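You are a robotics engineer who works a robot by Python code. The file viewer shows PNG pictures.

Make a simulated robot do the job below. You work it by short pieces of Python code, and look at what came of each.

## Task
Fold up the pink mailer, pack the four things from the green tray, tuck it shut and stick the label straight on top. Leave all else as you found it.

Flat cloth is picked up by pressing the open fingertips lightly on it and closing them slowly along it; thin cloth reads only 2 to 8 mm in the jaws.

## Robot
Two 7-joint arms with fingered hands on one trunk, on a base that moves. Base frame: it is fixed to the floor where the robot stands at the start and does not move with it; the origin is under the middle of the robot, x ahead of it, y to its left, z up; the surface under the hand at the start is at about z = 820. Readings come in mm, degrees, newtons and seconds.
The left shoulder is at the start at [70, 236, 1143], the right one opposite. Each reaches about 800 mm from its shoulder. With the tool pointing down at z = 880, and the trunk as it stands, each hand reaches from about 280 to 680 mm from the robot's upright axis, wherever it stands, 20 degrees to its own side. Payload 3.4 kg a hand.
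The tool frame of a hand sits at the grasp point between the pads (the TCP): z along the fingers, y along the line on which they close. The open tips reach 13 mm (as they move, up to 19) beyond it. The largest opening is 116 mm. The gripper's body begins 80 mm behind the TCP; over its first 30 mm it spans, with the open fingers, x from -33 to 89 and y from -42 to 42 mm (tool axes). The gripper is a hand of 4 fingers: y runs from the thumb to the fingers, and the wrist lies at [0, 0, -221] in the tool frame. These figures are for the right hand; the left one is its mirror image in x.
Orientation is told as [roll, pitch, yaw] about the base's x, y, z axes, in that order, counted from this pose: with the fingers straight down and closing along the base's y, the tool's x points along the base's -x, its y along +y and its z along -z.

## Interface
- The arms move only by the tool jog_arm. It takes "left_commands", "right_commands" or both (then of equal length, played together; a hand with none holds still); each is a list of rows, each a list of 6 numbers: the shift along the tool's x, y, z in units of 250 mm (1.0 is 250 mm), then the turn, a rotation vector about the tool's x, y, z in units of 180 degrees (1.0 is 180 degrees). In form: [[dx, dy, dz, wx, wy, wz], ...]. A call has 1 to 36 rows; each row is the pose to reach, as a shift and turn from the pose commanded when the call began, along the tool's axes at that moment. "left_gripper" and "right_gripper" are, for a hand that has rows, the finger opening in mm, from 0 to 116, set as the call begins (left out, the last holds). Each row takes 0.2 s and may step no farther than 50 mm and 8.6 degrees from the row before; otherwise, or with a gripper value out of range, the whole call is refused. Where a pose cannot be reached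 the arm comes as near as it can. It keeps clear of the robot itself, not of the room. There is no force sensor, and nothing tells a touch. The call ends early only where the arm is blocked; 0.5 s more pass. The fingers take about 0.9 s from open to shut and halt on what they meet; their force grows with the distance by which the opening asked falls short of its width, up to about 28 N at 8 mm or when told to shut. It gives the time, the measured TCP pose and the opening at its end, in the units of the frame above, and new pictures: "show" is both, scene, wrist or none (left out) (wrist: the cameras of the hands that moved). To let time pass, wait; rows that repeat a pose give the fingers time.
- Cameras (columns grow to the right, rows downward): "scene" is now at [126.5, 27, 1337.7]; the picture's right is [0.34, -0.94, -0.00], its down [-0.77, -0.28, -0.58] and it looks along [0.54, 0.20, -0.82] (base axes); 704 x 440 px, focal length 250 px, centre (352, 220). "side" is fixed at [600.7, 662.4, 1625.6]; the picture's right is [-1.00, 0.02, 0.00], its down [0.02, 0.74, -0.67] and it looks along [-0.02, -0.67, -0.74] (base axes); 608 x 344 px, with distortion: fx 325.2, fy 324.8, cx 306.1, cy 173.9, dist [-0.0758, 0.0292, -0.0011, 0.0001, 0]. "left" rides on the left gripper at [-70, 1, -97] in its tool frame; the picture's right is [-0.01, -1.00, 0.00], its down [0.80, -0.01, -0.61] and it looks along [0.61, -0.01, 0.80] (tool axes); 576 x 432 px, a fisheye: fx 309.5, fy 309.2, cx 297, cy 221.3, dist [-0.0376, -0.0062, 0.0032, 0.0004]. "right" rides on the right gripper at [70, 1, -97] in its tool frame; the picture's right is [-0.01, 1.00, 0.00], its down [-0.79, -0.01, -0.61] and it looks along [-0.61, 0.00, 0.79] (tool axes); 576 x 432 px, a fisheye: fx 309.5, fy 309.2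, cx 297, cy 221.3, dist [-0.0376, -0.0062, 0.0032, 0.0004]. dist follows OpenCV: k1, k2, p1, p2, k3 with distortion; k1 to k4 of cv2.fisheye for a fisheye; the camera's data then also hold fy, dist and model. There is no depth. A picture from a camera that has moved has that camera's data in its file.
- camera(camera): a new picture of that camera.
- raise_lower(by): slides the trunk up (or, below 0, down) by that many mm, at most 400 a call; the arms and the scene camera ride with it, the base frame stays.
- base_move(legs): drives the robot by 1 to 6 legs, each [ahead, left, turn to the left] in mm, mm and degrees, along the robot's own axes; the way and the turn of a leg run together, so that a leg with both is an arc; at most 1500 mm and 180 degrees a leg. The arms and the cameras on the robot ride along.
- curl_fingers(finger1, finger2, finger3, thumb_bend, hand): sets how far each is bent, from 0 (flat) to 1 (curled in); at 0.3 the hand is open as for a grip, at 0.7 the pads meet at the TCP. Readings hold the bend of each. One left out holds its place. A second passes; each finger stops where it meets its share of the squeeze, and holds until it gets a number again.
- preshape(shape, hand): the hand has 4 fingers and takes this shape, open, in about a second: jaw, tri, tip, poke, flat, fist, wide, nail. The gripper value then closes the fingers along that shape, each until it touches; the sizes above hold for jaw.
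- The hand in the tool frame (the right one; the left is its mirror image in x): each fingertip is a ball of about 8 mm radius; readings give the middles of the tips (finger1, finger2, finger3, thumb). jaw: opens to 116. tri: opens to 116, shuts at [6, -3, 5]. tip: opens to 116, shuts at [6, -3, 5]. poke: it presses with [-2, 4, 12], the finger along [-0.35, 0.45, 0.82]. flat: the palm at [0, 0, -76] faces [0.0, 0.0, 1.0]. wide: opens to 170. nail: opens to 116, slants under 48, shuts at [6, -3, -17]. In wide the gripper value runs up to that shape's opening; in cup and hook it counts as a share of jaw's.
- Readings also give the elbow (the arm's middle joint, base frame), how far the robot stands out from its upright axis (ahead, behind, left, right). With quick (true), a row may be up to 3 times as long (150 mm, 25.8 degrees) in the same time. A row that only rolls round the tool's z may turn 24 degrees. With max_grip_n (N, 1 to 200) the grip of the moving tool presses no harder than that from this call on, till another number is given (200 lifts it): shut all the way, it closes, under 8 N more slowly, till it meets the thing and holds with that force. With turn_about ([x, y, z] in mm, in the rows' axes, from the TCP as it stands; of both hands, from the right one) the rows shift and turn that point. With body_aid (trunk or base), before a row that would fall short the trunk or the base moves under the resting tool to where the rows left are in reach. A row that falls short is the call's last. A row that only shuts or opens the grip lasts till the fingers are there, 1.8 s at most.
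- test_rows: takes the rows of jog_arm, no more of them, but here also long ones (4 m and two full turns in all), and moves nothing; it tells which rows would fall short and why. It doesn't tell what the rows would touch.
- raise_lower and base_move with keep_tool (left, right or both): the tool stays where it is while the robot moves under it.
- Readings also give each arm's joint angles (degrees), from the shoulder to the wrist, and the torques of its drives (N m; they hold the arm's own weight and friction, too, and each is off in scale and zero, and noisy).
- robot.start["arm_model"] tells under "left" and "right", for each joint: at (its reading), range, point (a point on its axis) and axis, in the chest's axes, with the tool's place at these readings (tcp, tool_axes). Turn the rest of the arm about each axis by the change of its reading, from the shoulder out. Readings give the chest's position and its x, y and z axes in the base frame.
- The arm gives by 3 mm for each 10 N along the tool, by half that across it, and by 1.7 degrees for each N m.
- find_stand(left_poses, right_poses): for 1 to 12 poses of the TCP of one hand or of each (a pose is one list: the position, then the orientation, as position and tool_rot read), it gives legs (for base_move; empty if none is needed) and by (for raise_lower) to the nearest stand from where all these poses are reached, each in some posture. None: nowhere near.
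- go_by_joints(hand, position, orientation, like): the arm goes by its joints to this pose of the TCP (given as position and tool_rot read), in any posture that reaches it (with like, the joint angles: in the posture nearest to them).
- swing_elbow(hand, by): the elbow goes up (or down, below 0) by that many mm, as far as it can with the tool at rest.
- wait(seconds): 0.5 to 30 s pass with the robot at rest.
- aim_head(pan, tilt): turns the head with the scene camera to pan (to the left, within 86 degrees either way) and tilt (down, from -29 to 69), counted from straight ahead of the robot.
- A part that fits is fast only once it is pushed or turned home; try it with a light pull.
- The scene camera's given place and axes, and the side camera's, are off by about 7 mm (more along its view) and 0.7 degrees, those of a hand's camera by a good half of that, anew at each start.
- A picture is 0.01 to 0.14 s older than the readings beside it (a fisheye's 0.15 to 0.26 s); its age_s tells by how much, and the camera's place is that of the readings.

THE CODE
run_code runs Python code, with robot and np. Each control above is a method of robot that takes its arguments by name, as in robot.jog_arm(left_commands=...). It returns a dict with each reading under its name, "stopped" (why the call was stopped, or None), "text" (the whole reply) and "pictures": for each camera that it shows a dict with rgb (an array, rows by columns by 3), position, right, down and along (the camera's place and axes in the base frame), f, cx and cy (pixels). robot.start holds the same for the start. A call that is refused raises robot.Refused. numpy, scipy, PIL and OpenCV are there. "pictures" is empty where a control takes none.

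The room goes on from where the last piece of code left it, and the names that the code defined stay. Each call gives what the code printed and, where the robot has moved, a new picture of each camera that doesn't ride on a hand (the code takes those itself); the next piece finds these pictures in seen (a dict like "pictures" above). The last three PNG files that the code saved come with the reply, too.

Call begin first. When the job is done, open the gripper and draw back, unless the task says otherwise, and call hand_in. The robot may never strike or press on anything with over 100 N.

Request:
begin()

```text
The code runs in /workdir/runs/start0.
time: 0.0
left_position: [406.0, 255.8, 964.4]
left_tool_rot: [0.1, 0.1, 0.0]
left_gripper_width: 115.8
left_shape: jaw
left_bend: [0.3, 0.3, 0.3, 0.3]
left_fingertips: [[-19.6, 65.4, 4.8], [18.6, 65.9, 5.5], [18.2, -65.9, 5.1], [-18.5, -65.4, 5.2]]
left_joint angles: [53.7, 58.3, -40.1, 120.7, -97.5, 114.1, -37.3]
left_joint torques: [10.04, 3.45, 5.43, 0.49, 0.06, -0.02, 0.14]
left_elbow: [213.3, 459.3, 1066.0]
right_position: [550.8, -132.9, 943.5]
right_tool_rot: [-0.1, 0.1, 0.0]
right_gripper_width: 115.7
right_shape: jaw
right_bend: [0.3, 0.3, 0.3, 0.3]
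right_fingertips: [[19.3, 65.8, 5.6], [-19.5, 66.0, 5.2], [-18.7, -66.3, 4.9], [19.6, -66.4, 5.4]]
right_joint angles: [67.7, 19.9, -50.3, 76.4, 59.7, -113.1, -47.3]
right_joint torques: [14.48, -0.64, 3.93, 2.21, -0.08, 0.19, 0.08]
right_elbow: [323.3, -308.0, 1060.5]
trunk travel left (down, up): [-650.0, 290.0]
robot x, y, heading: [1.2, -0.1, 0.1]
stands out: [601.0, 263.0, 536.0, 385.0]
chest position: [3.6, 0.8, 1143.5]
chest axes: [[1.0, 0.0, -0.003], [0.0, 1.0, -0.0007], [0.003, 0.0007, 1.0]]
head pan, tilt: [19.8, 54.7]
at 0 s; pictures: scene, side
```

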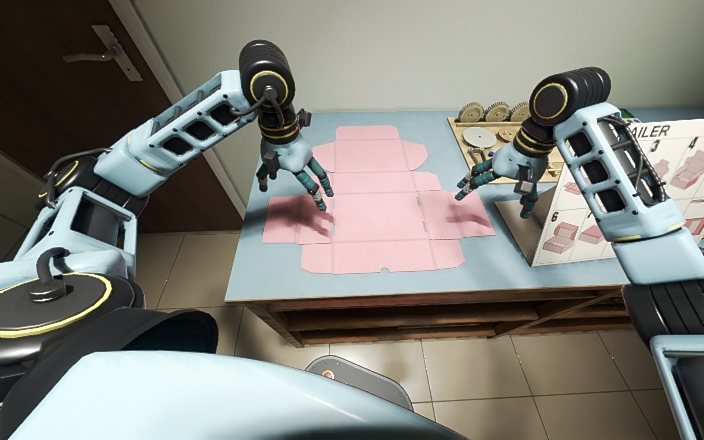

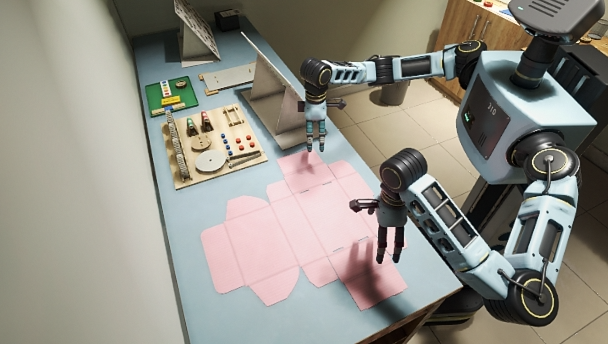

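```python
import cv2, json
from PIL import Image
print(robot.start.keys())
for k,v in robot.start.items():
    if k not in('pictures','text'): print(k, v)
print({k:{a:(b if a!='rgb' else b.shape) for a,b in v.items()} for k,v in robot.start['pictures'].items()})
def save(p,name,scale=2,crop=None):
    im=p['rgb'] if isinstance(p,dict) else p
    if crop: im=im[crop[1]:crop[3],crop[0]:crop[2]]
    im=cv2.resize(np.ascontiguousarray(im),None,fx=scale,fy=scale,interpolation=cv2.INTER_CUBIC)
    Image.fromarray(im).save(name)
save(robot.start['pictures']['scene'],'a.png',2)
save(robot.start['pictures']['side'],'b.png',4,(120,0,420,344))
```

```text
dict_keys(['stopped', 'text', 'time', 'left_position', 'left_tool_rot', 'left_gripper_width', 'left_shape', 'left_bend', 'left_fingertips', 'left_joint angles', 'left_joint torques', 'left_elbow', 'right_position', 'right_tool_rot', 'right_gripper_width', 'right_shape', 'right_bend', 'right_fingertips', 'right_joint angles', 'right_joint torques', 'right_elbow', 'trunk travel left (down, up)', 'robot x, y, heading', 'stands out', 'chest position', 'chest axes', 'head pan, tilt', 'pictures', 'arm_model'])
stopped None
time 0.0
left_position [406.0, 255.8, 964.4]
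left_tool_rot [0.1, 0.1, 0.0]
left_gripper_width 115.8
left_shape jaw
left_bend [0.3, 0.3, 0.3, 0.3]
left_fingertips [[-19.6, 65.4, 4.8], [18.6, 65.9, 5.5], [18.2, -65.9, 5.1], [-18.5, -65.4, 5.2]]
left_joint angles [53.7, 58.3, -40.1, 120.7, -97.5, 114.1, -37.3]
left_joint torques [10.04, 3.45, 5.43, 0.49, 0.06, -0.02, 0.14]
left_elbow [213.3, 459.3, 1066.0]
right_position [550.8, -132.9, 943.5]
right_tool_rot [-0.1, 0.1, 0.0]
right_gripper_width 115.7
right_shape jaw
right_bend [0.3, 0.3, 0.3, 0.3]
right_fingertips [[19.3, 65.8, 5.6], [-19.5, 66.0, 5.2], [-18.7, -66.3, 4.9], [19.6, -66.4, 5.4]]
right_joint angles [67.7, 19.9, -50.3, 76.4, 59.7, -113.1, -47.3]
right_joint torques [14.48, -0.64, 3.93, 2.21, -0.08, 0.19, 0.08]
right_elbow [323.3, -308.0, 1060.5]
trunk travel left (down, up) [-650.0, 290.0]
robot x, y, heading [1.2, -0.1, 0.1]
stands out [601.0, 263.0, 536.0, 385.0]
chest position [3.6, 0.8, 1143.5]
chest axes [[1.0, 0.0, -0.003], [0.0, 1.0, -0.0007], [0.003, 0.0007, 1.0]]
head pan, tilt [19.8, 54.7]
arm_model {'left': {'at': [53.72, 58.32, -40.14, 120.73, -97.53, 114.12, -37.31], 'range': [[-66.0, 170.0], [-23.0, 147.0], [-147.0, 147.0], [2.0, 144.0], [-164.0, 164.0], [-115.0, 115.0], [-172.0, 172.0]], 'point': [[66.6, 168.4, 0.4], [66.6, 235.3, 0.4], [101.4, 305.2, -24.9], [208.3, 458.4, -75.6], [285.4, 403.9, -39.0], [399.2, 254.1, 45.7], [399.5, 254.1, -9.3]], 'axis': [[0.0, -1.0, -0.0007], [0.5893, -0.0005, 0.8079], [-0.4243, -0.8512, 0.309], [0.1457, -0.4009, -0.9045], [-0.5514, 0.7261, -0.4107], [0.7952, 0.6063, 0.0043], [-0.0048, -0.0007, 1.0]], 'slides': [False, False, False, False, False, False, False], 'tcp': [400.2, 254.2, -175.7], 'tool_axes': [[-1.0, -0.0002, -0.0048], [-0.0002, 1.0, 0.0007], [0.0048, 0.0007, -1.0]]}, 'right': {'at': [67.68,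 19.91, -50.32, 76.45, 59.73, -113.15, -47.33], 'range': [[-66.0, 170.0], [-23.0, 147.0], [-147.0, 147.0], [2.0, 144.0], [-164.0, 164.0], [-115.0, 115.0], [-172.0, 172.0]], 'point': [[66.6, -169.9, 0.2], [66.6, -236.8, 0.1], [138.1, -264.8, -29.0], [318.6, -309.2, -82.8], [405.1, -263.0, -57.5], [544.3, -134.3, 24.3], [544.5, -134.3, -30.7]], 'axis': [[0.0, -1.0, -0.0007], [-0.3771, 0.0006, -0.9262], [0.8708, -0.3403, -0.3547], [0.0888, -0.6009, 0.7944], [0.6741, 0.6234, 0.3962], [0.678, -0.7351, 0.0029], [0.0044, 0.0002, -1.0]], 'slides': [False, False, False, False, False, False, False], 'tcp': [545.2, -134.3, -197.1], 'tool_axes': [[-1.0, -0.0004, -0.0044], [-0.0004, 1.0, 0.0002], [0.0044, 0.0002, -1.0]]}}
{'scene': {'position': array([ 126.5,   27. , 1337.7]), 'right': array([ 3.387e-01, -9.409e-01, -4.000e-04]), 'down': array([-0.7695, -0.2768, -0.5755]), 'along': array([ 0.5414,  0.1952, -0.8178]), 'f': 249.6, 'cx': 352.0, 'cy': 220.0, 'age_s': 0.024, 'rgb': (440, 704, 3)}, 'right': {'position': array([ 481.9, -132.5, 1042.4]), 'right': array([ 8.2e-03,  1.0e+00, -3.0e-04]), 'down': array([ 0.7962, -0.0064,  0.6051]), 'along': array([ 0.605 , -0.0053, -0.7962]), 'f': 309.5, 'cx': 297.0, 'cy': 221.3, 'fy': 309.2, 'dist': array([-0.0376, -0.0062,  0.0032,  0.0004]), 'model': 'fisheye', 'age_s': 0.227, 'rgb': (432, 576, 3)}, 'left': {'position': array([ 475.6,  256.5, 1061.4]), 'right': array([ 9.4e-03, -1.0e+00,  3.0e-04]), 'down': array([-0.7943, -0.0073,  0.6076]), 'along': array([-0.6075, -0.0058, -0.7943]), 'f': 309.5, 'cx': 297.0, 'cy': 221.3, 'fy': 309.2, 'dist': array([-0.0376, -0.0062,  0.0032,  0.0004]), 'model': 'fisheye', 'age_s': 0.254, 'rgb': (432, 576, 3)}, 'side': {'position': array([ 600.7,  662.4, 1625.6]), 'right': array([-0.9997,  0.0247,  0.    ]),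 'down': array([ 0.0184,  0.743 , -0.669 ]), 'along': array([-0.0165, -0.6688, -0.7432]), 'f': 325.2, 'cx': 306.1, 'cy': 173.9, 'fy': 324.8, 'dist': array([-0.0758,  0.0292, -0.0011,  0.0001,  0.    ]), 'model': 'radial', 'age_s': 0.111, 'rgb': (344, 608, 3)}}
at 0 s; pictures: a.png, b.png
```

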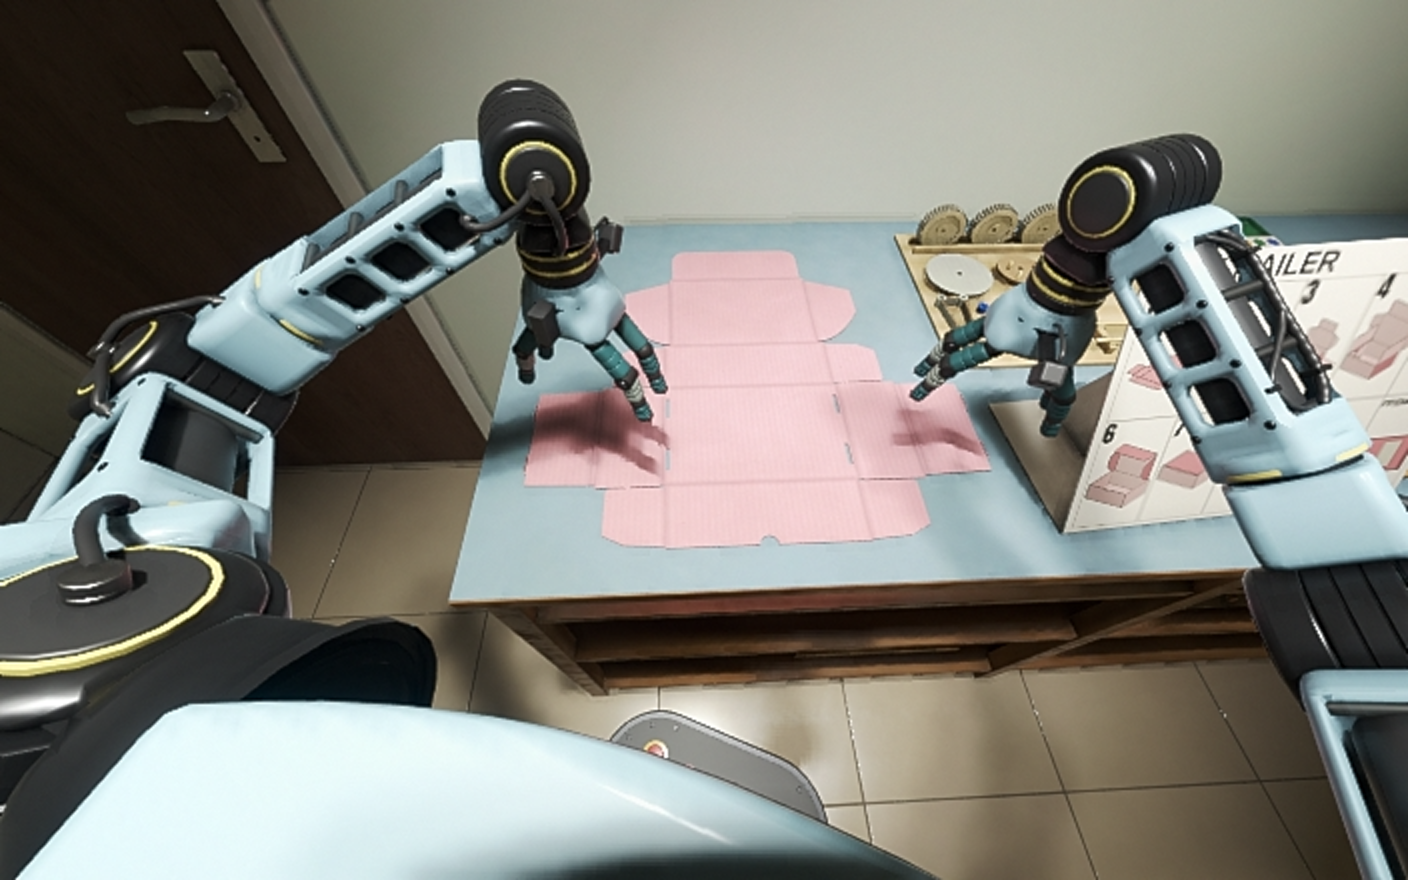

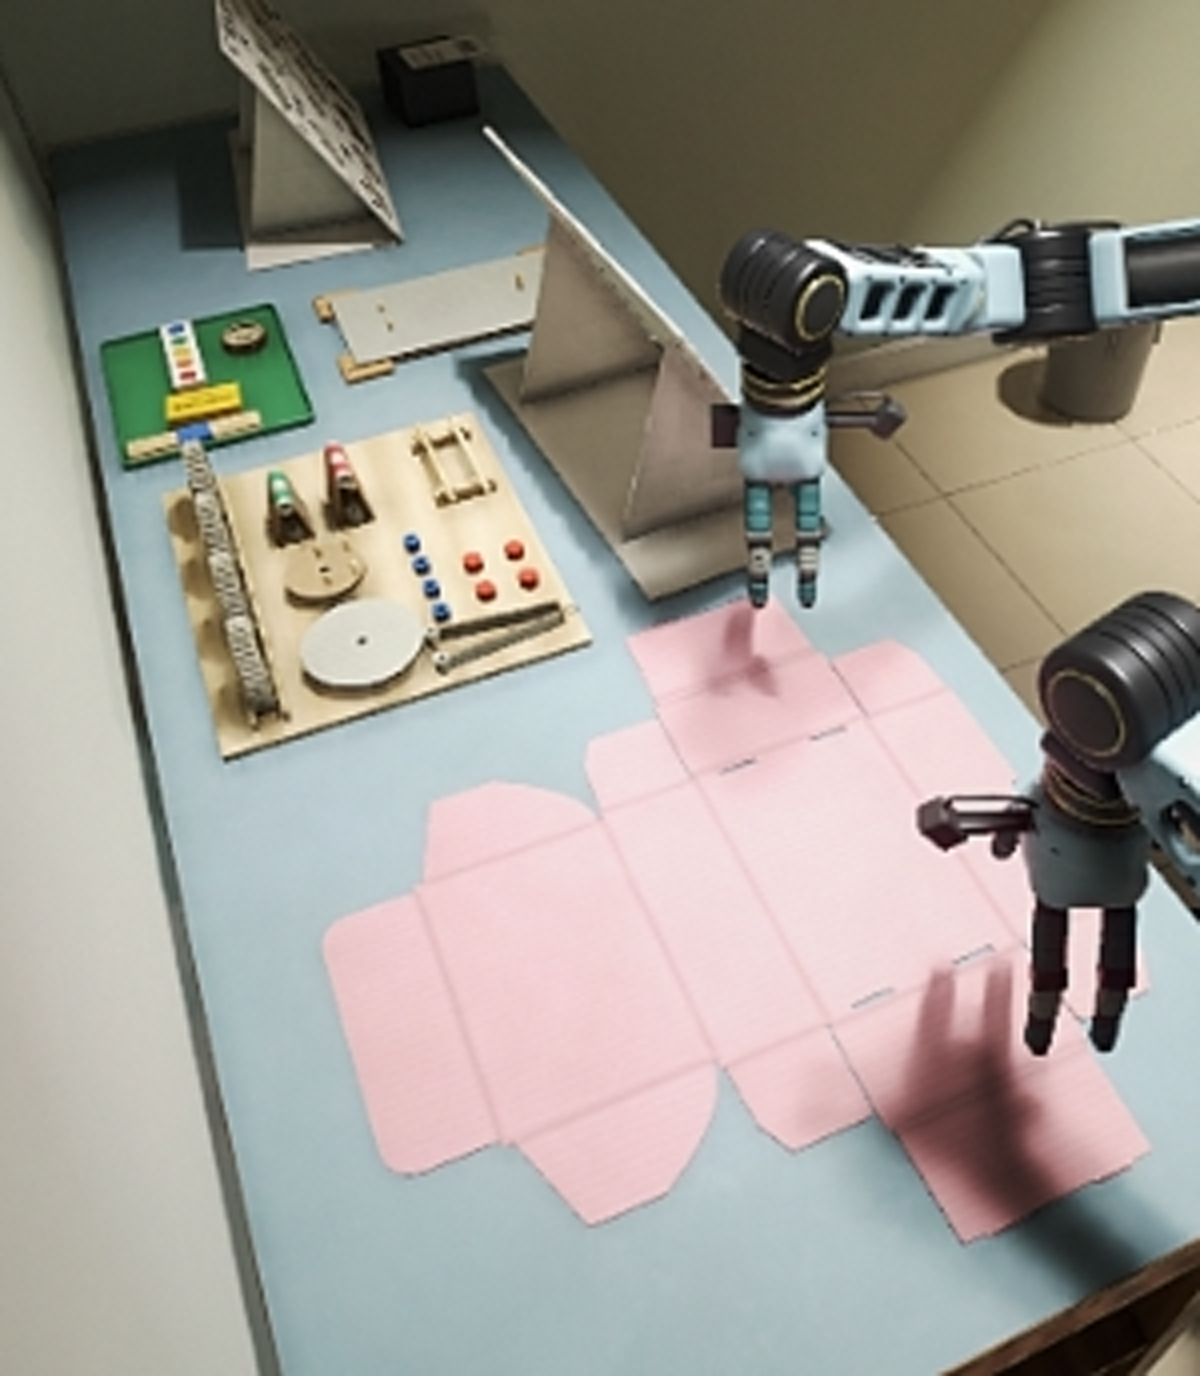

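```python
import time
from scipy.spatial.transform import Rotation as Rot, Slerp
R0=np.diag([-1.,1,-1])
def rpy2R(r): return Rot.from_euler('xyz',r,degrees=True).as_matrix()@R0
def R2rpy(R): return Rot.from_matrix(R@R0.T).as_euler('xyz',degrees=True)
S={'last':robot.start}
CMD={h:(np.array(robot.start[h+'_position'],float),rpy2R(robot.start[h+'_tool_rot'])) for h in('left','right')}
def upd(r):
    S['last']=r; return r
def meas(h):
    r=S['last']; return np.array(r[h+'_position'],float),rpy2R(r[h+'_tool_rot'])
def sync(h=None):
    for k in ([h] if h else ['left','right']): CMD[k]=meas(k)
def st():
    r=S['last']
    for h in('left','right'):
        print(h,r[h+'_position'],r[h+'_tool_rot'],'w',r[h+'_gripper_width'],'err',np.round(meas(h)[0]-CMD[h][0],1),'q',r[h+'_joint angles'],'elb',r[h+'_elbow'])
    print('t',r['time'],'base',r['robot x, y, heading'],'chest',r['chest position'],'stopped',r['stopped'])
def ray(p,uv):
    uv=np.array(uv,float).reshape(-1,1,2)
    K=np.array([[p['f'],0,p['cx']],[0,p.get('fy',p['f']),p['cy']],[0,0,1]])
    m=p.get('model')
    if m=='fisheye': n=cv2.fisheye.undistortPoints(uv,K,np.array(p['dist']))
    elif m: n=cv2.undistortPoints(uv,K,np.array(p['dist']))
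    else: n=cv2.undistortPoints(uv,K,None)
    n=n.reshape(-1,2)
    d=n[:,:1]*p['right']+n[:,1:]*p['down']+p['along']
    return d/np.linalg.norm(d,axis=1,keepdims=True)
def onz(p,uv,z=820):
    d=ray(p,uv); t=(z-p['position'][2])/d[:,2]
    return (p['position']+d*t[:,None]).squeeze()
def proj(p,X):
    X=np.array(X,float).reshape(-1,3)-p['position']
    c=np.stack([X@p['right'],X@p['down'],X@p['along']],1)
    K=np.array([[p['f'],0,p['cx']],[0,p.get('fy',p['f']),p['cy']],[0,0,1]])
    m=p.get('model')
    if m=='fisheye':
        r=np.hypot(c[:,0],c[:,1])+1e-9; th=np.arctan2(r,c[:,2]); k=p['dist']
        td=th*(1+k[0]*th**2+k[1]*th**4+k[2]*th**6+k[3]*th**8)
        return np.stack([K[0,0]*td*c[:,0]/r+K[0,2],K[1,1]*td*c[:,1]/r+K[1,2]],1)
    u,_=cv2.projectPoints(c.reshape(-1,1,3),np.zeros(3),np.zeros(3),K,np.array(p['dist']) if m else None)
    return u.reshape(-1,2)
def tri(obs):
    A=np.zeros((3,3));b=np.zeros(3)
    for p,uv in obs:
        d=ray(p,uv)[0];M=np.eye(3)-np.outer(d,d);A+=M;b+=M@p['position']
    X=np.linalg.solve(A,b)
    return X,[np.round(proj(p,X)[0]-uv,1) for p,uv in obs]
def cam(c):
    r=robot.camera(camera=c); return r['pictures'][c]
r=upd(robot.aim_head(pan=-35,tilt=35))
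save(r['pictures']['scene'],'a.png',2)
save(robot.start['pictures']['right'],'b.png',2)
save(robot.start['pictures']['left'],'c.png',2)
```

```text
at 2 s; pictures: scene, side, a.png, b.png, c.png
```

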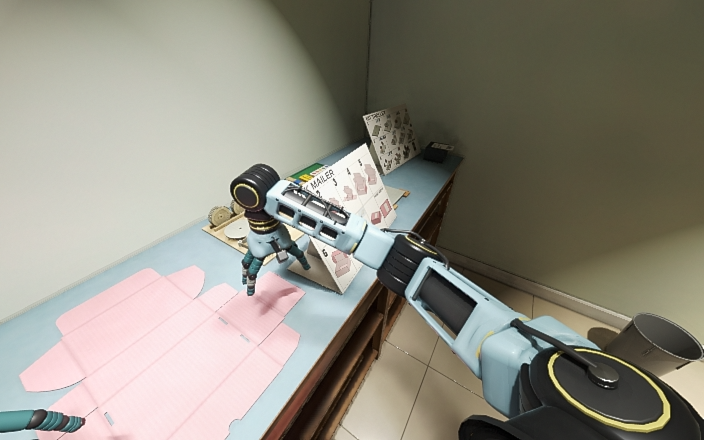

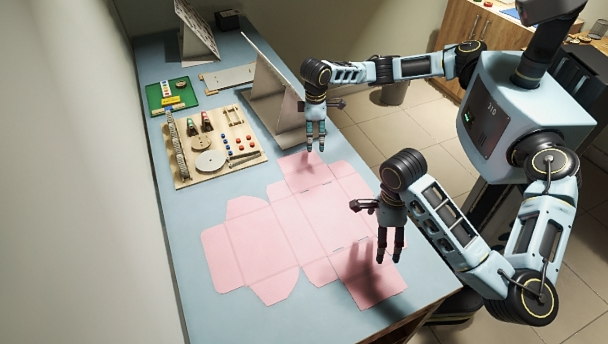

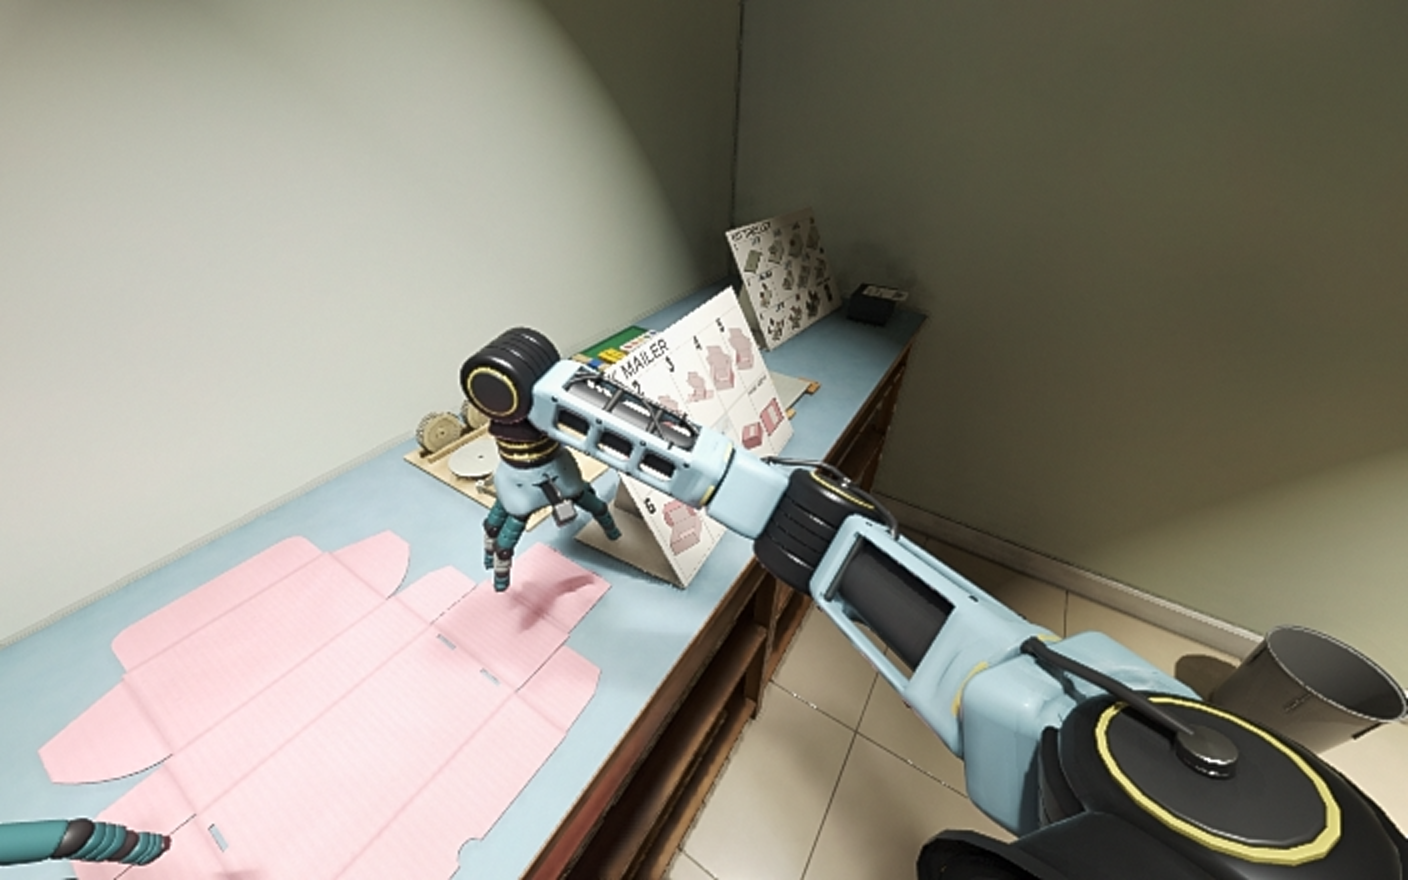

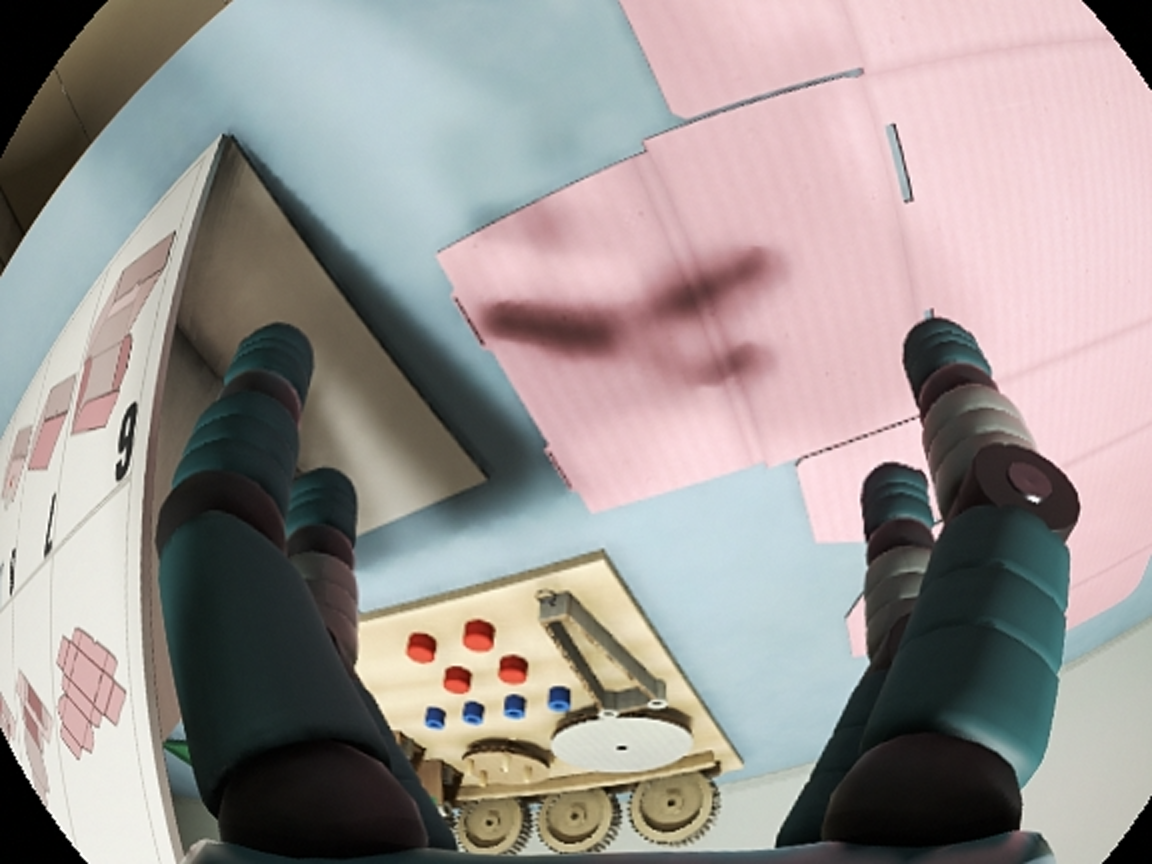

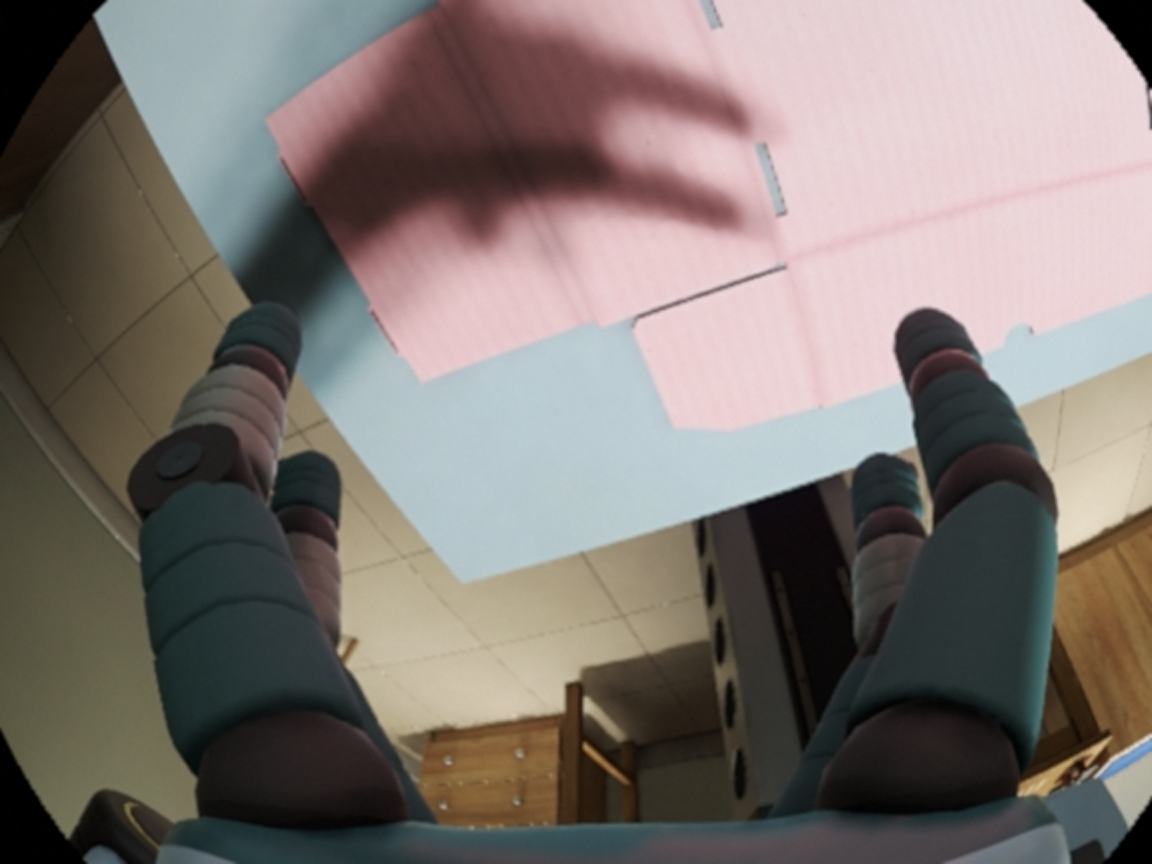

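```python
P0=robot.start['pictures']
sc=P0['scene'];sd=P0['side']
for n,uv in dict(tabFL=(225,301),tabF2=(620,285),tabBL=(305,111),tabB2=(560,107),baseFL=(333,243),baseFR=(430,239),baseBL=(334,194),baseBR=(417,191),cardL=(532,266),cardBL=(494,202)).items():
    print(n,onz(sc,uv).round(0))
def s4(u,v): return (120+u/4,v/4)
for n,uv in dict(baseBL=s4(830,1025),baseBR=s4(692,776),baseFR=s4(868,717),baseFL=s4(1030,950),tray1=s4(125,465),tray2=s4(312,420),tray3=s4(272,308),tray4=s4(103,345),blk=s4(415,125),blk2=s4(480,112),tabFR=s4(500,65),tabBR=s4(50,150),card1=s4(650,598),card2=s4(485,372),kit1=s4(225,757),kit2=s4(590,642)).items():
    print(n,onz(sd,uv).round(0))
```

```text
tabFL [188. 328. 820.]
tabF2 [ 503. -447.  820.]
tabBL [870. 478. 820.]
tabB2 [1215. -403.  820.]
baseFL [391. 170. 820.]
baseFR [480. -45. 820.]
baseBL [534. 226. 820.]
baseBR [622.  15. 820.]
cardL [ 487. -272.  820.]
cardBL [ 653. -186.  820.]
baseBL [532. 241. 820.]
baseBR [626.  22. 820.]
baseFR [482. -36. 820.]
baseFL [385. 187. 820.]
tray1 [1202. -392.  820.]
tray2 [1024. -461.  820.]
tray3 [1117. -683.  820.]
tray4 [1296. -614.  820.]
blk [ 1023. -1163.   820.]
blk2 [  935. -1201.   820.]
tabFR [  924. -1368.   820.]
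tabBR [ 1533. -1117.   820.]
card1 [ 664. -182.  820.]
card2 [ 852. -542.  820.]
kit1 [1004.   -6.  820.]
kit2 [ 715. -128.  820.]
at 2 s; pictures: none, as the robot has not moved
```

```python
def interp(a,b,step=30,ang=6,nmin=1):
    (p0,Ra),(p1,Rb)=a,b
    rv=Rot.from_matrix(Ra.T@Rb).as_rotvec()
    n=max(nmin,int(np.ceil(np.linalg.norm(p1-p0)/step)),int(np.ceil(np.degrees(np.linalg.norm(rv))/ang)))
    return [(p0+(p1-p0)*i/n,Ra@Rot.from_rotvec(rv*i/n).as_matrix()) for i in range(1,n+1)]
def torows(h,poses,ref=None):
    p0,Ra=ref or CMD[h]
    return [list(map(float,np.r_[Ra.T@(p-p0)/250,Rot.from_matrix(Ra.T@R).as_rotvec()/np.pi])) for p,R in poses]
def play(L=None,R=None,lg=None,rg=None,show=None,**kw):
    n=max(len(L or []),len(R or []))
    if L is None and lg is not None: L=[CMD['left']]
    if R is None and rg is not None: R=[CMD['right']]
    n=max(n,1)
    if L: L=L+[L[-1]]*(n-len(L))
    if R: R=R+[R[-1]]*(n-len(R))
    for i in range(0,n,36):
        a=dict(kw)
        if L: a['left_commands']=torows('left',L[i:i+36])
        if R: a['right_commands']=torows('right',R[i:i+36])
        if i==0:
            if lg is not None:a['left_gripper']=float(lg)
            if rg is not None:a['right_gripper']=float(rg)
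        if show and i+36>=n:a['show']=show
        r=upd(robot.jog_arm(**a))
        if L: CMD['left']=L[i:i+36][-1]
        if R: CMD['right']=R[i:i+36][-1]
        if r['stopped']:
            print('STOPPED',r['stopped']); print(r['text'][:600])
            if L: sync('left')
            if R: sync('right')
            return r
    return r
def path(h,wps,step=30,ang=6,start=None):
    cur=start or CMD[h];out=[]
    for w in wps:
        p,R=w
        p=cur[0] if p is None else np.array(p,float)
        R=cur[1] if R is None else (rpy2R(R) if np.ndim(R)==1 else R)
        out+=interp(cur,(p,R),step,ang);cur=(p,R)
    return out
def mv(h,p=None,R=None,g=None,step=30,ang=6,**kw):
    ps=path(h,[(p,R)],step,ang)
    return play(L=ps,lg=g,**kw) if h=='left' else play(R=ps,rg=g,**kw)
def test(h,poses):
    r=robot.test_rows(**{h+'_commands':torows(h,poses)}); return r['text']
r=play(L=path('left',[((400,256,1080),None)]),R=path('right',[((500,-90,1000),None),((400,-150,1080),None)]))
st()
print(r['text'])
```

```text
left [399.4, 253.5, 1081.3] [0.1, 0.1, 0.0] w 115.8 err [-0.6 -2.5  1.3] q [94.1, 61.2, -64.2, 113.7, -75.3, 115.8, -33.7] elb [226.8, 465.4, 1164.7]
right [398.6, -150.9, 1078.6] [-0.1, 0.1, 0.0] w 115.7 err [-1.4 -0.9 -1.4] q [107.1, 45.7, -79.8, 111.5, 110.0, -106.0, -20.3] elb [271.5, -416.0, 1208.2]
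t 4.6 base [1.2, -0.1, 0.1] chest [3.0, 1.0, 1142.0] stopped None
time: 4.6
left_position: [399.4, 253.5, 1081.3]
left_tool_rot: [0.1, 0.1, 0.0]
left_gripper_width: 115.8
left_shape: jaw
left_bend: [0.3, 0.3, 0.3, 0.3]
left_fingertips: [[-19.6, 65.4, 4.8], [18.6, 65.9, 5.5], [18.2, -65.9, 5.1], [-18.5, -65.4, 5.2]]
left_joint angles: [94.1, 61.2, -64.2, 113.7, -75.3, 115.8, -33.7]
left_joint torques: [10.65, -0.37, 5.45, -1.27, 0.11, 0.0, 0.18]
left_elbow: [226.8, 465.4, 1164.7]
right_position: [398.6, -150.9, 1078.6]
right_tool_rot: [-0.1, 0.1, 0.0]
right_gripper_width: 115.7
right_shape: jaw
right_bend: [0.3, 0.3, 0.3, 0.3]
right_fingertips: [[19.3, 65.8, 5.6], [-19.5, 66.0, 5.2], [-18.7, -66.3, 4.9], [19.6, -66.4, 5.4]]
right_joint angles: [107.1, 45.7, -79.8, 111.5, 110.0, -106.0, -20.3]
right_joint torques: [11.04, -0.67, 5.29, -1.65, -0.06, 0.16, 0.11]
right_elbow: [271.5, -416.0, 1208.2]
left joints allow a turn about the tool's z of: [130.0, -210.0]
right joints allow a turn about the tool's z of: [200.0, -150.0]
trunk travel left (down, up): [-650.0, 290.0]
robot x, y, heading: [1.2, -0.1, 0.1]
stands out: [495.0, 263.0, 536.0, 477.0]
chest position: [3.0, 1.0, 1142.0]
chest axes: [[1.0, 0.0, -0.0025], [0.0, 1.0, -0.0003], [0.0025, 0.0003, 1.0]]
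head pan, tilt: [-34.9, 35.1]
at 5 s; pictures: scene, side
```

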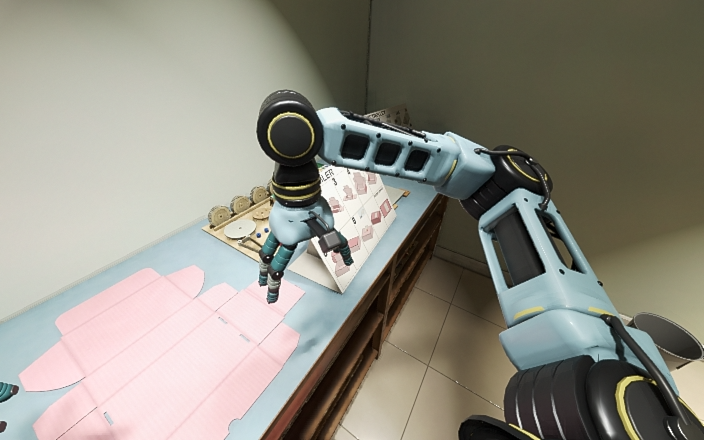

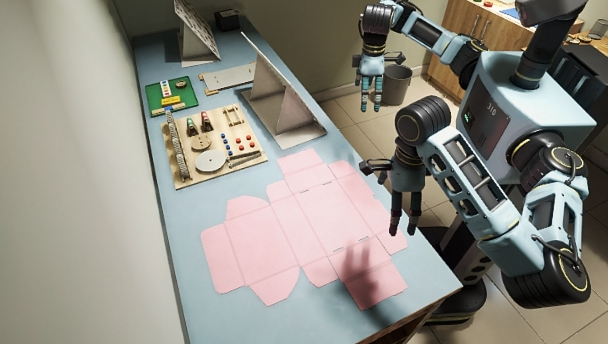

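```python
print('bin',onz(sd,(392,104),0).round(0),'cab',onz(sd,(421,76),0).round(0),onz(sd,(455,102),0).round(0))
r=upd(robot.aim_head(pan=-85,tilt=40)); save(r['pictures']['scene'],'a.png',1.5)
r=upd(robot.aim_head(pan=85,tilt=40)); save(r['pictures']['scene'],'b.png',1.5)
```

```text
bin [ -178. -1575.     0.] cab [ -548. -2014.     0.] [ -734. -1599.     0.]
at 9 s; pictures: scene, side, a.png, b.png
```

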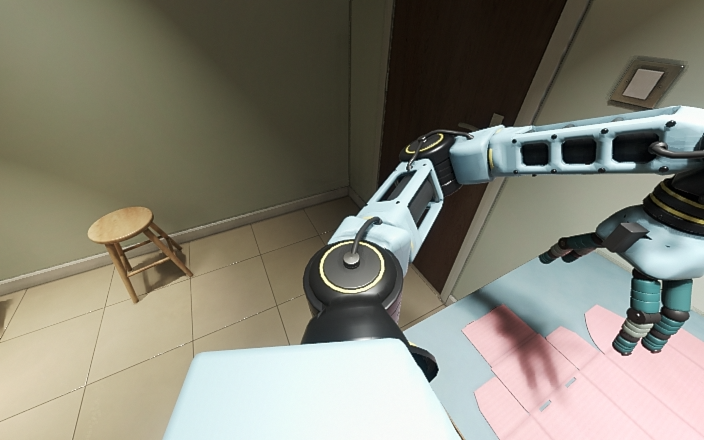

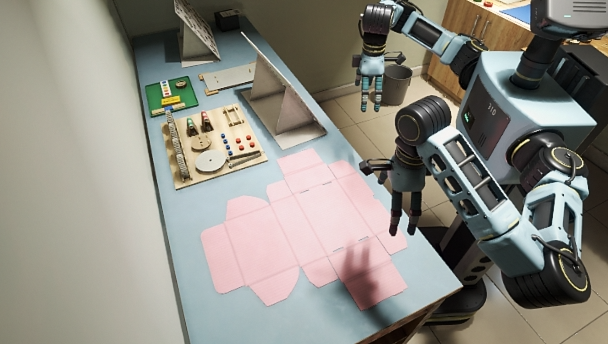

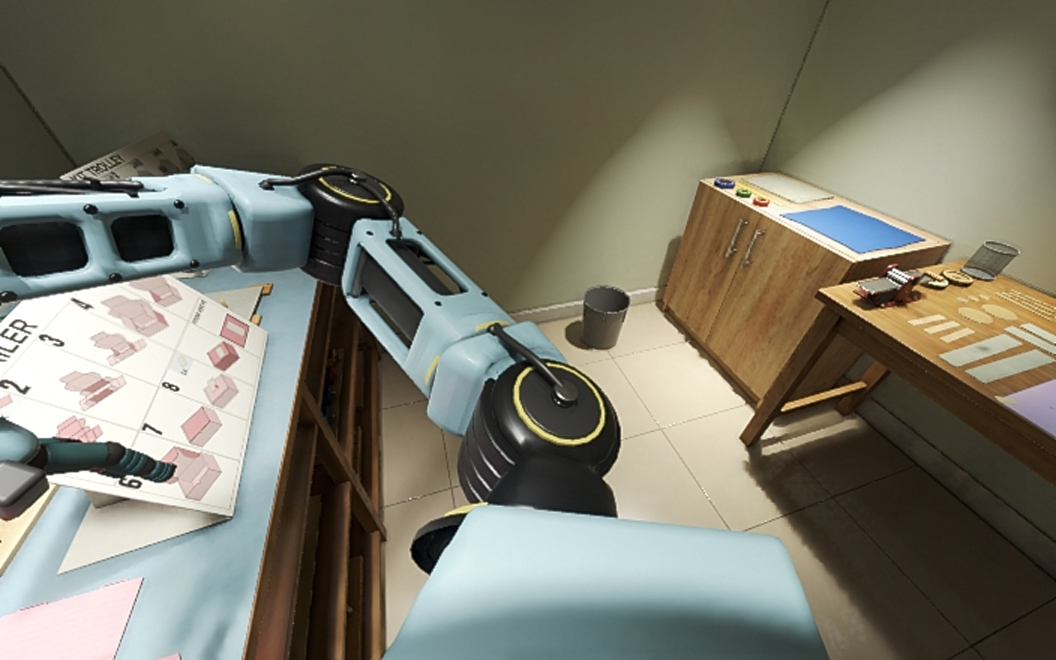

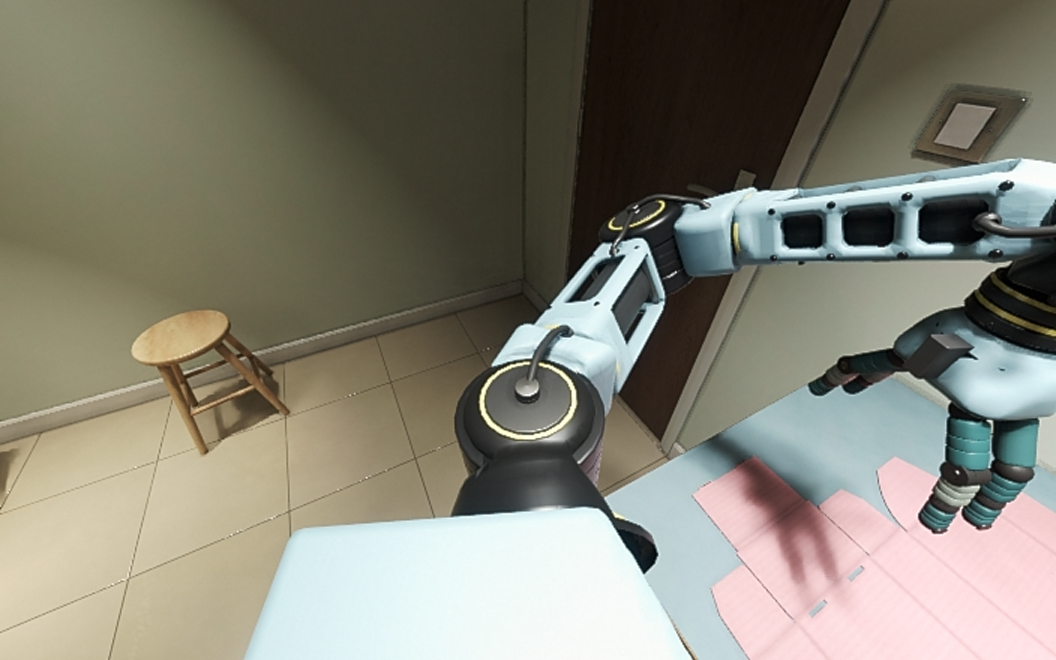

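```python
TH=np.radians(22.0)
U=np.array([np.cos(TH),np.sin(TH),0]);V=np.array([-np.sin(TH),np.cos(TH),0]);Z=np.array([0,0,1.])
def toT(X): X=np.array(X,float); return np.stack([X@U,X@V,X[...,2]],-1)
def frT(u,v,z=820): return u*U+v*V+z*Z
def goto(wps,**kw):
    x,y,h=S['last']['robot x, y, heading'];legs=[]
    for (X,Y,H) in wps:
        d=np.array([X-x,Y-y]);a=np.radians(h)
        l=[d[0]*np.cos(a)+d[1]*np.sin(a),-d[0]*np.sin(a)+d[1]*np.cos(a),0]
        if np.hypot(*d)>1: legs.append([float(l[0]),float(l[1]),0.])
        if abs(H-h)>0.3: legs.append([0.,0.,float(H-h)])
        x,y,h=X,Y,H
    r=upd(robot.base_move(legs=legs,**kw));sync()
    if r['stopped']:print('STOPPED',r['stopped'])
    return r
def gotoT(wps,**kw): return goto([(*frT(u,v)[:2],22.0) for u,v in wps],**kw)
print('back table leg',onz(r['pictures']['scene'],(0,0),0))
r=upd(robot.aim_head(pan=0,tilt=35))
r=gotoT([(-230,-50),(-230,-640)])
st()
save(r['pictures']['scene'],'a.png',3,(152,70,552,400))
```

```text
back table leg [ 46952.20113245 -52745.64561498      0.        ]
left [288.9, -281.0, 1081.4] [-0.1, 0.0, 22.0] w 115.8 err [0. 0. 0.] q [94.1, 61.2, -64.2, 113.7, -75.3, 115.8, -33.7] elb [48.1, -156.1, 1166.5]
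right [441.8, -656.2, 1079.7] [-0.2, 0.1, 22.1] w 115.7 err [0. 0. 0.] q [107.1, 45.7, -79.8, 111.5, 110.0, -106.0, -20.3] elb [420.6, -947.9, 1210.2]
t 17.1 base [17.2, -668.3, 22.2] chest [18.5, -666.0, 1142.3] stopped None
at 17 s; pictures: scene, side, a.png
```

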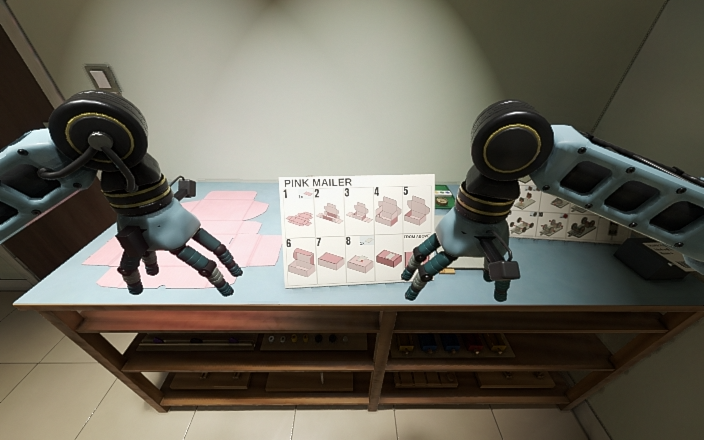

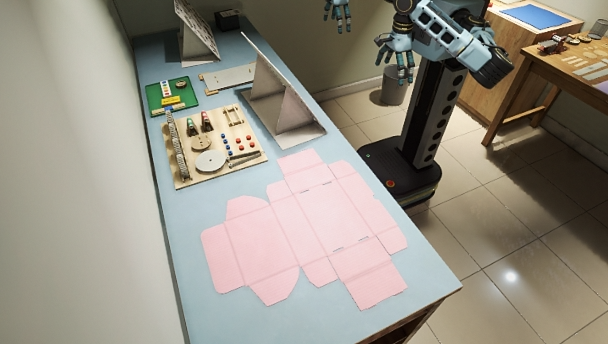

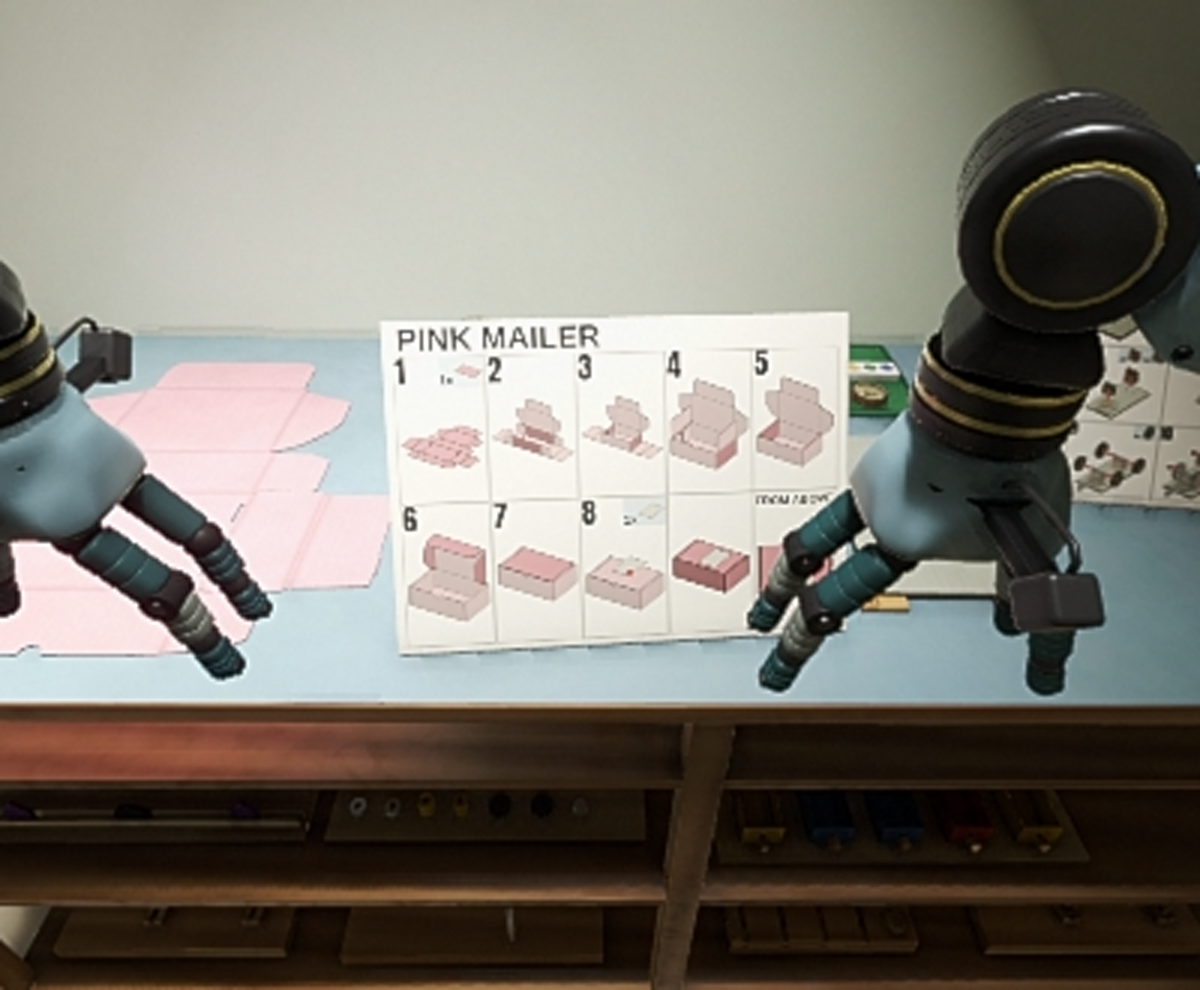

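```python
sc2=r['pictures']['scene']
def c3(u,v): return (152+u/3,70+v/3)
for n,a,b in [('TL',c3(380,322),s4(738,400)),('TR',c3(849,312),s4(485,130))]:
    X,e=tri([(sc2,a),(sd,b)]);print(n,toT(X).round(0),e)
print(toT(onz(sc2,c3(400,655))).round(0),toT(onz(sc2,c3(745,637))).round(0))
print('edge',toT(onz(sc2,(20,305))).round(0),toT(onz(sc2,(680,309))).round(0))
RT=Rot.from_euler('z',22,degrees=True).as_matrix()
def TR(rpy): return RT@rpy2R(rpy)
def mvT(h,p=None,rpy=None,**kw): return mv(h,None if p is None else frT(*p),None if rpy is None else (TR(rpy) if np.ndim(rpy)==1 else RT@rpy),**kw)
print(toT(CMD['right'][0]))
r=mvT('right',(290,-720,1010),(0,-30,0),show='wrist');st()
p=r['pictures']['right'];save(p['rgb'][::-1,::-1],'a.png',2.5)
```

```text
TL [ 495. -406. 1058.] [array([-9.7, 10.7]), array([-8.7, -8.9])]
TR [ 545. -849. 1073.] [array([-0.7,  1.2]), array([-0.5, -0.9])]
[ 364. -441.  820.] [ 386. -759.  820.]
edge [309. 225. 820.] [  302. -1454.   820.]
[ 163.81298035 -773.91923834 1079.7       ]
left [290.0, -283.0, 1081.1] [-0.1, 0.0, 22.0] w 115.8 err [ 1.1 -2.  -0.3] q [94.3, 61.1, -64.1, 113.5, -75.2, 116.0, -33.6] elb [46.6, -154.1, 1164.0]
right [537.9, -560.7, 1010.7] [0.3, -30.0, 22.0] w 115.7 err [-0.7 -1.8  0.7] q [100.9, 37.7, -90.3, 111.5, 71.4, -84.3, -15.2] elb [439.3, -908.9, 1185.9]
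t 18.9 base [17.2, -668.3, 22.2] chest [19.4, -666.9, 1140.6] stopped None
at 19 s; pictures: scene, side, a.png
```

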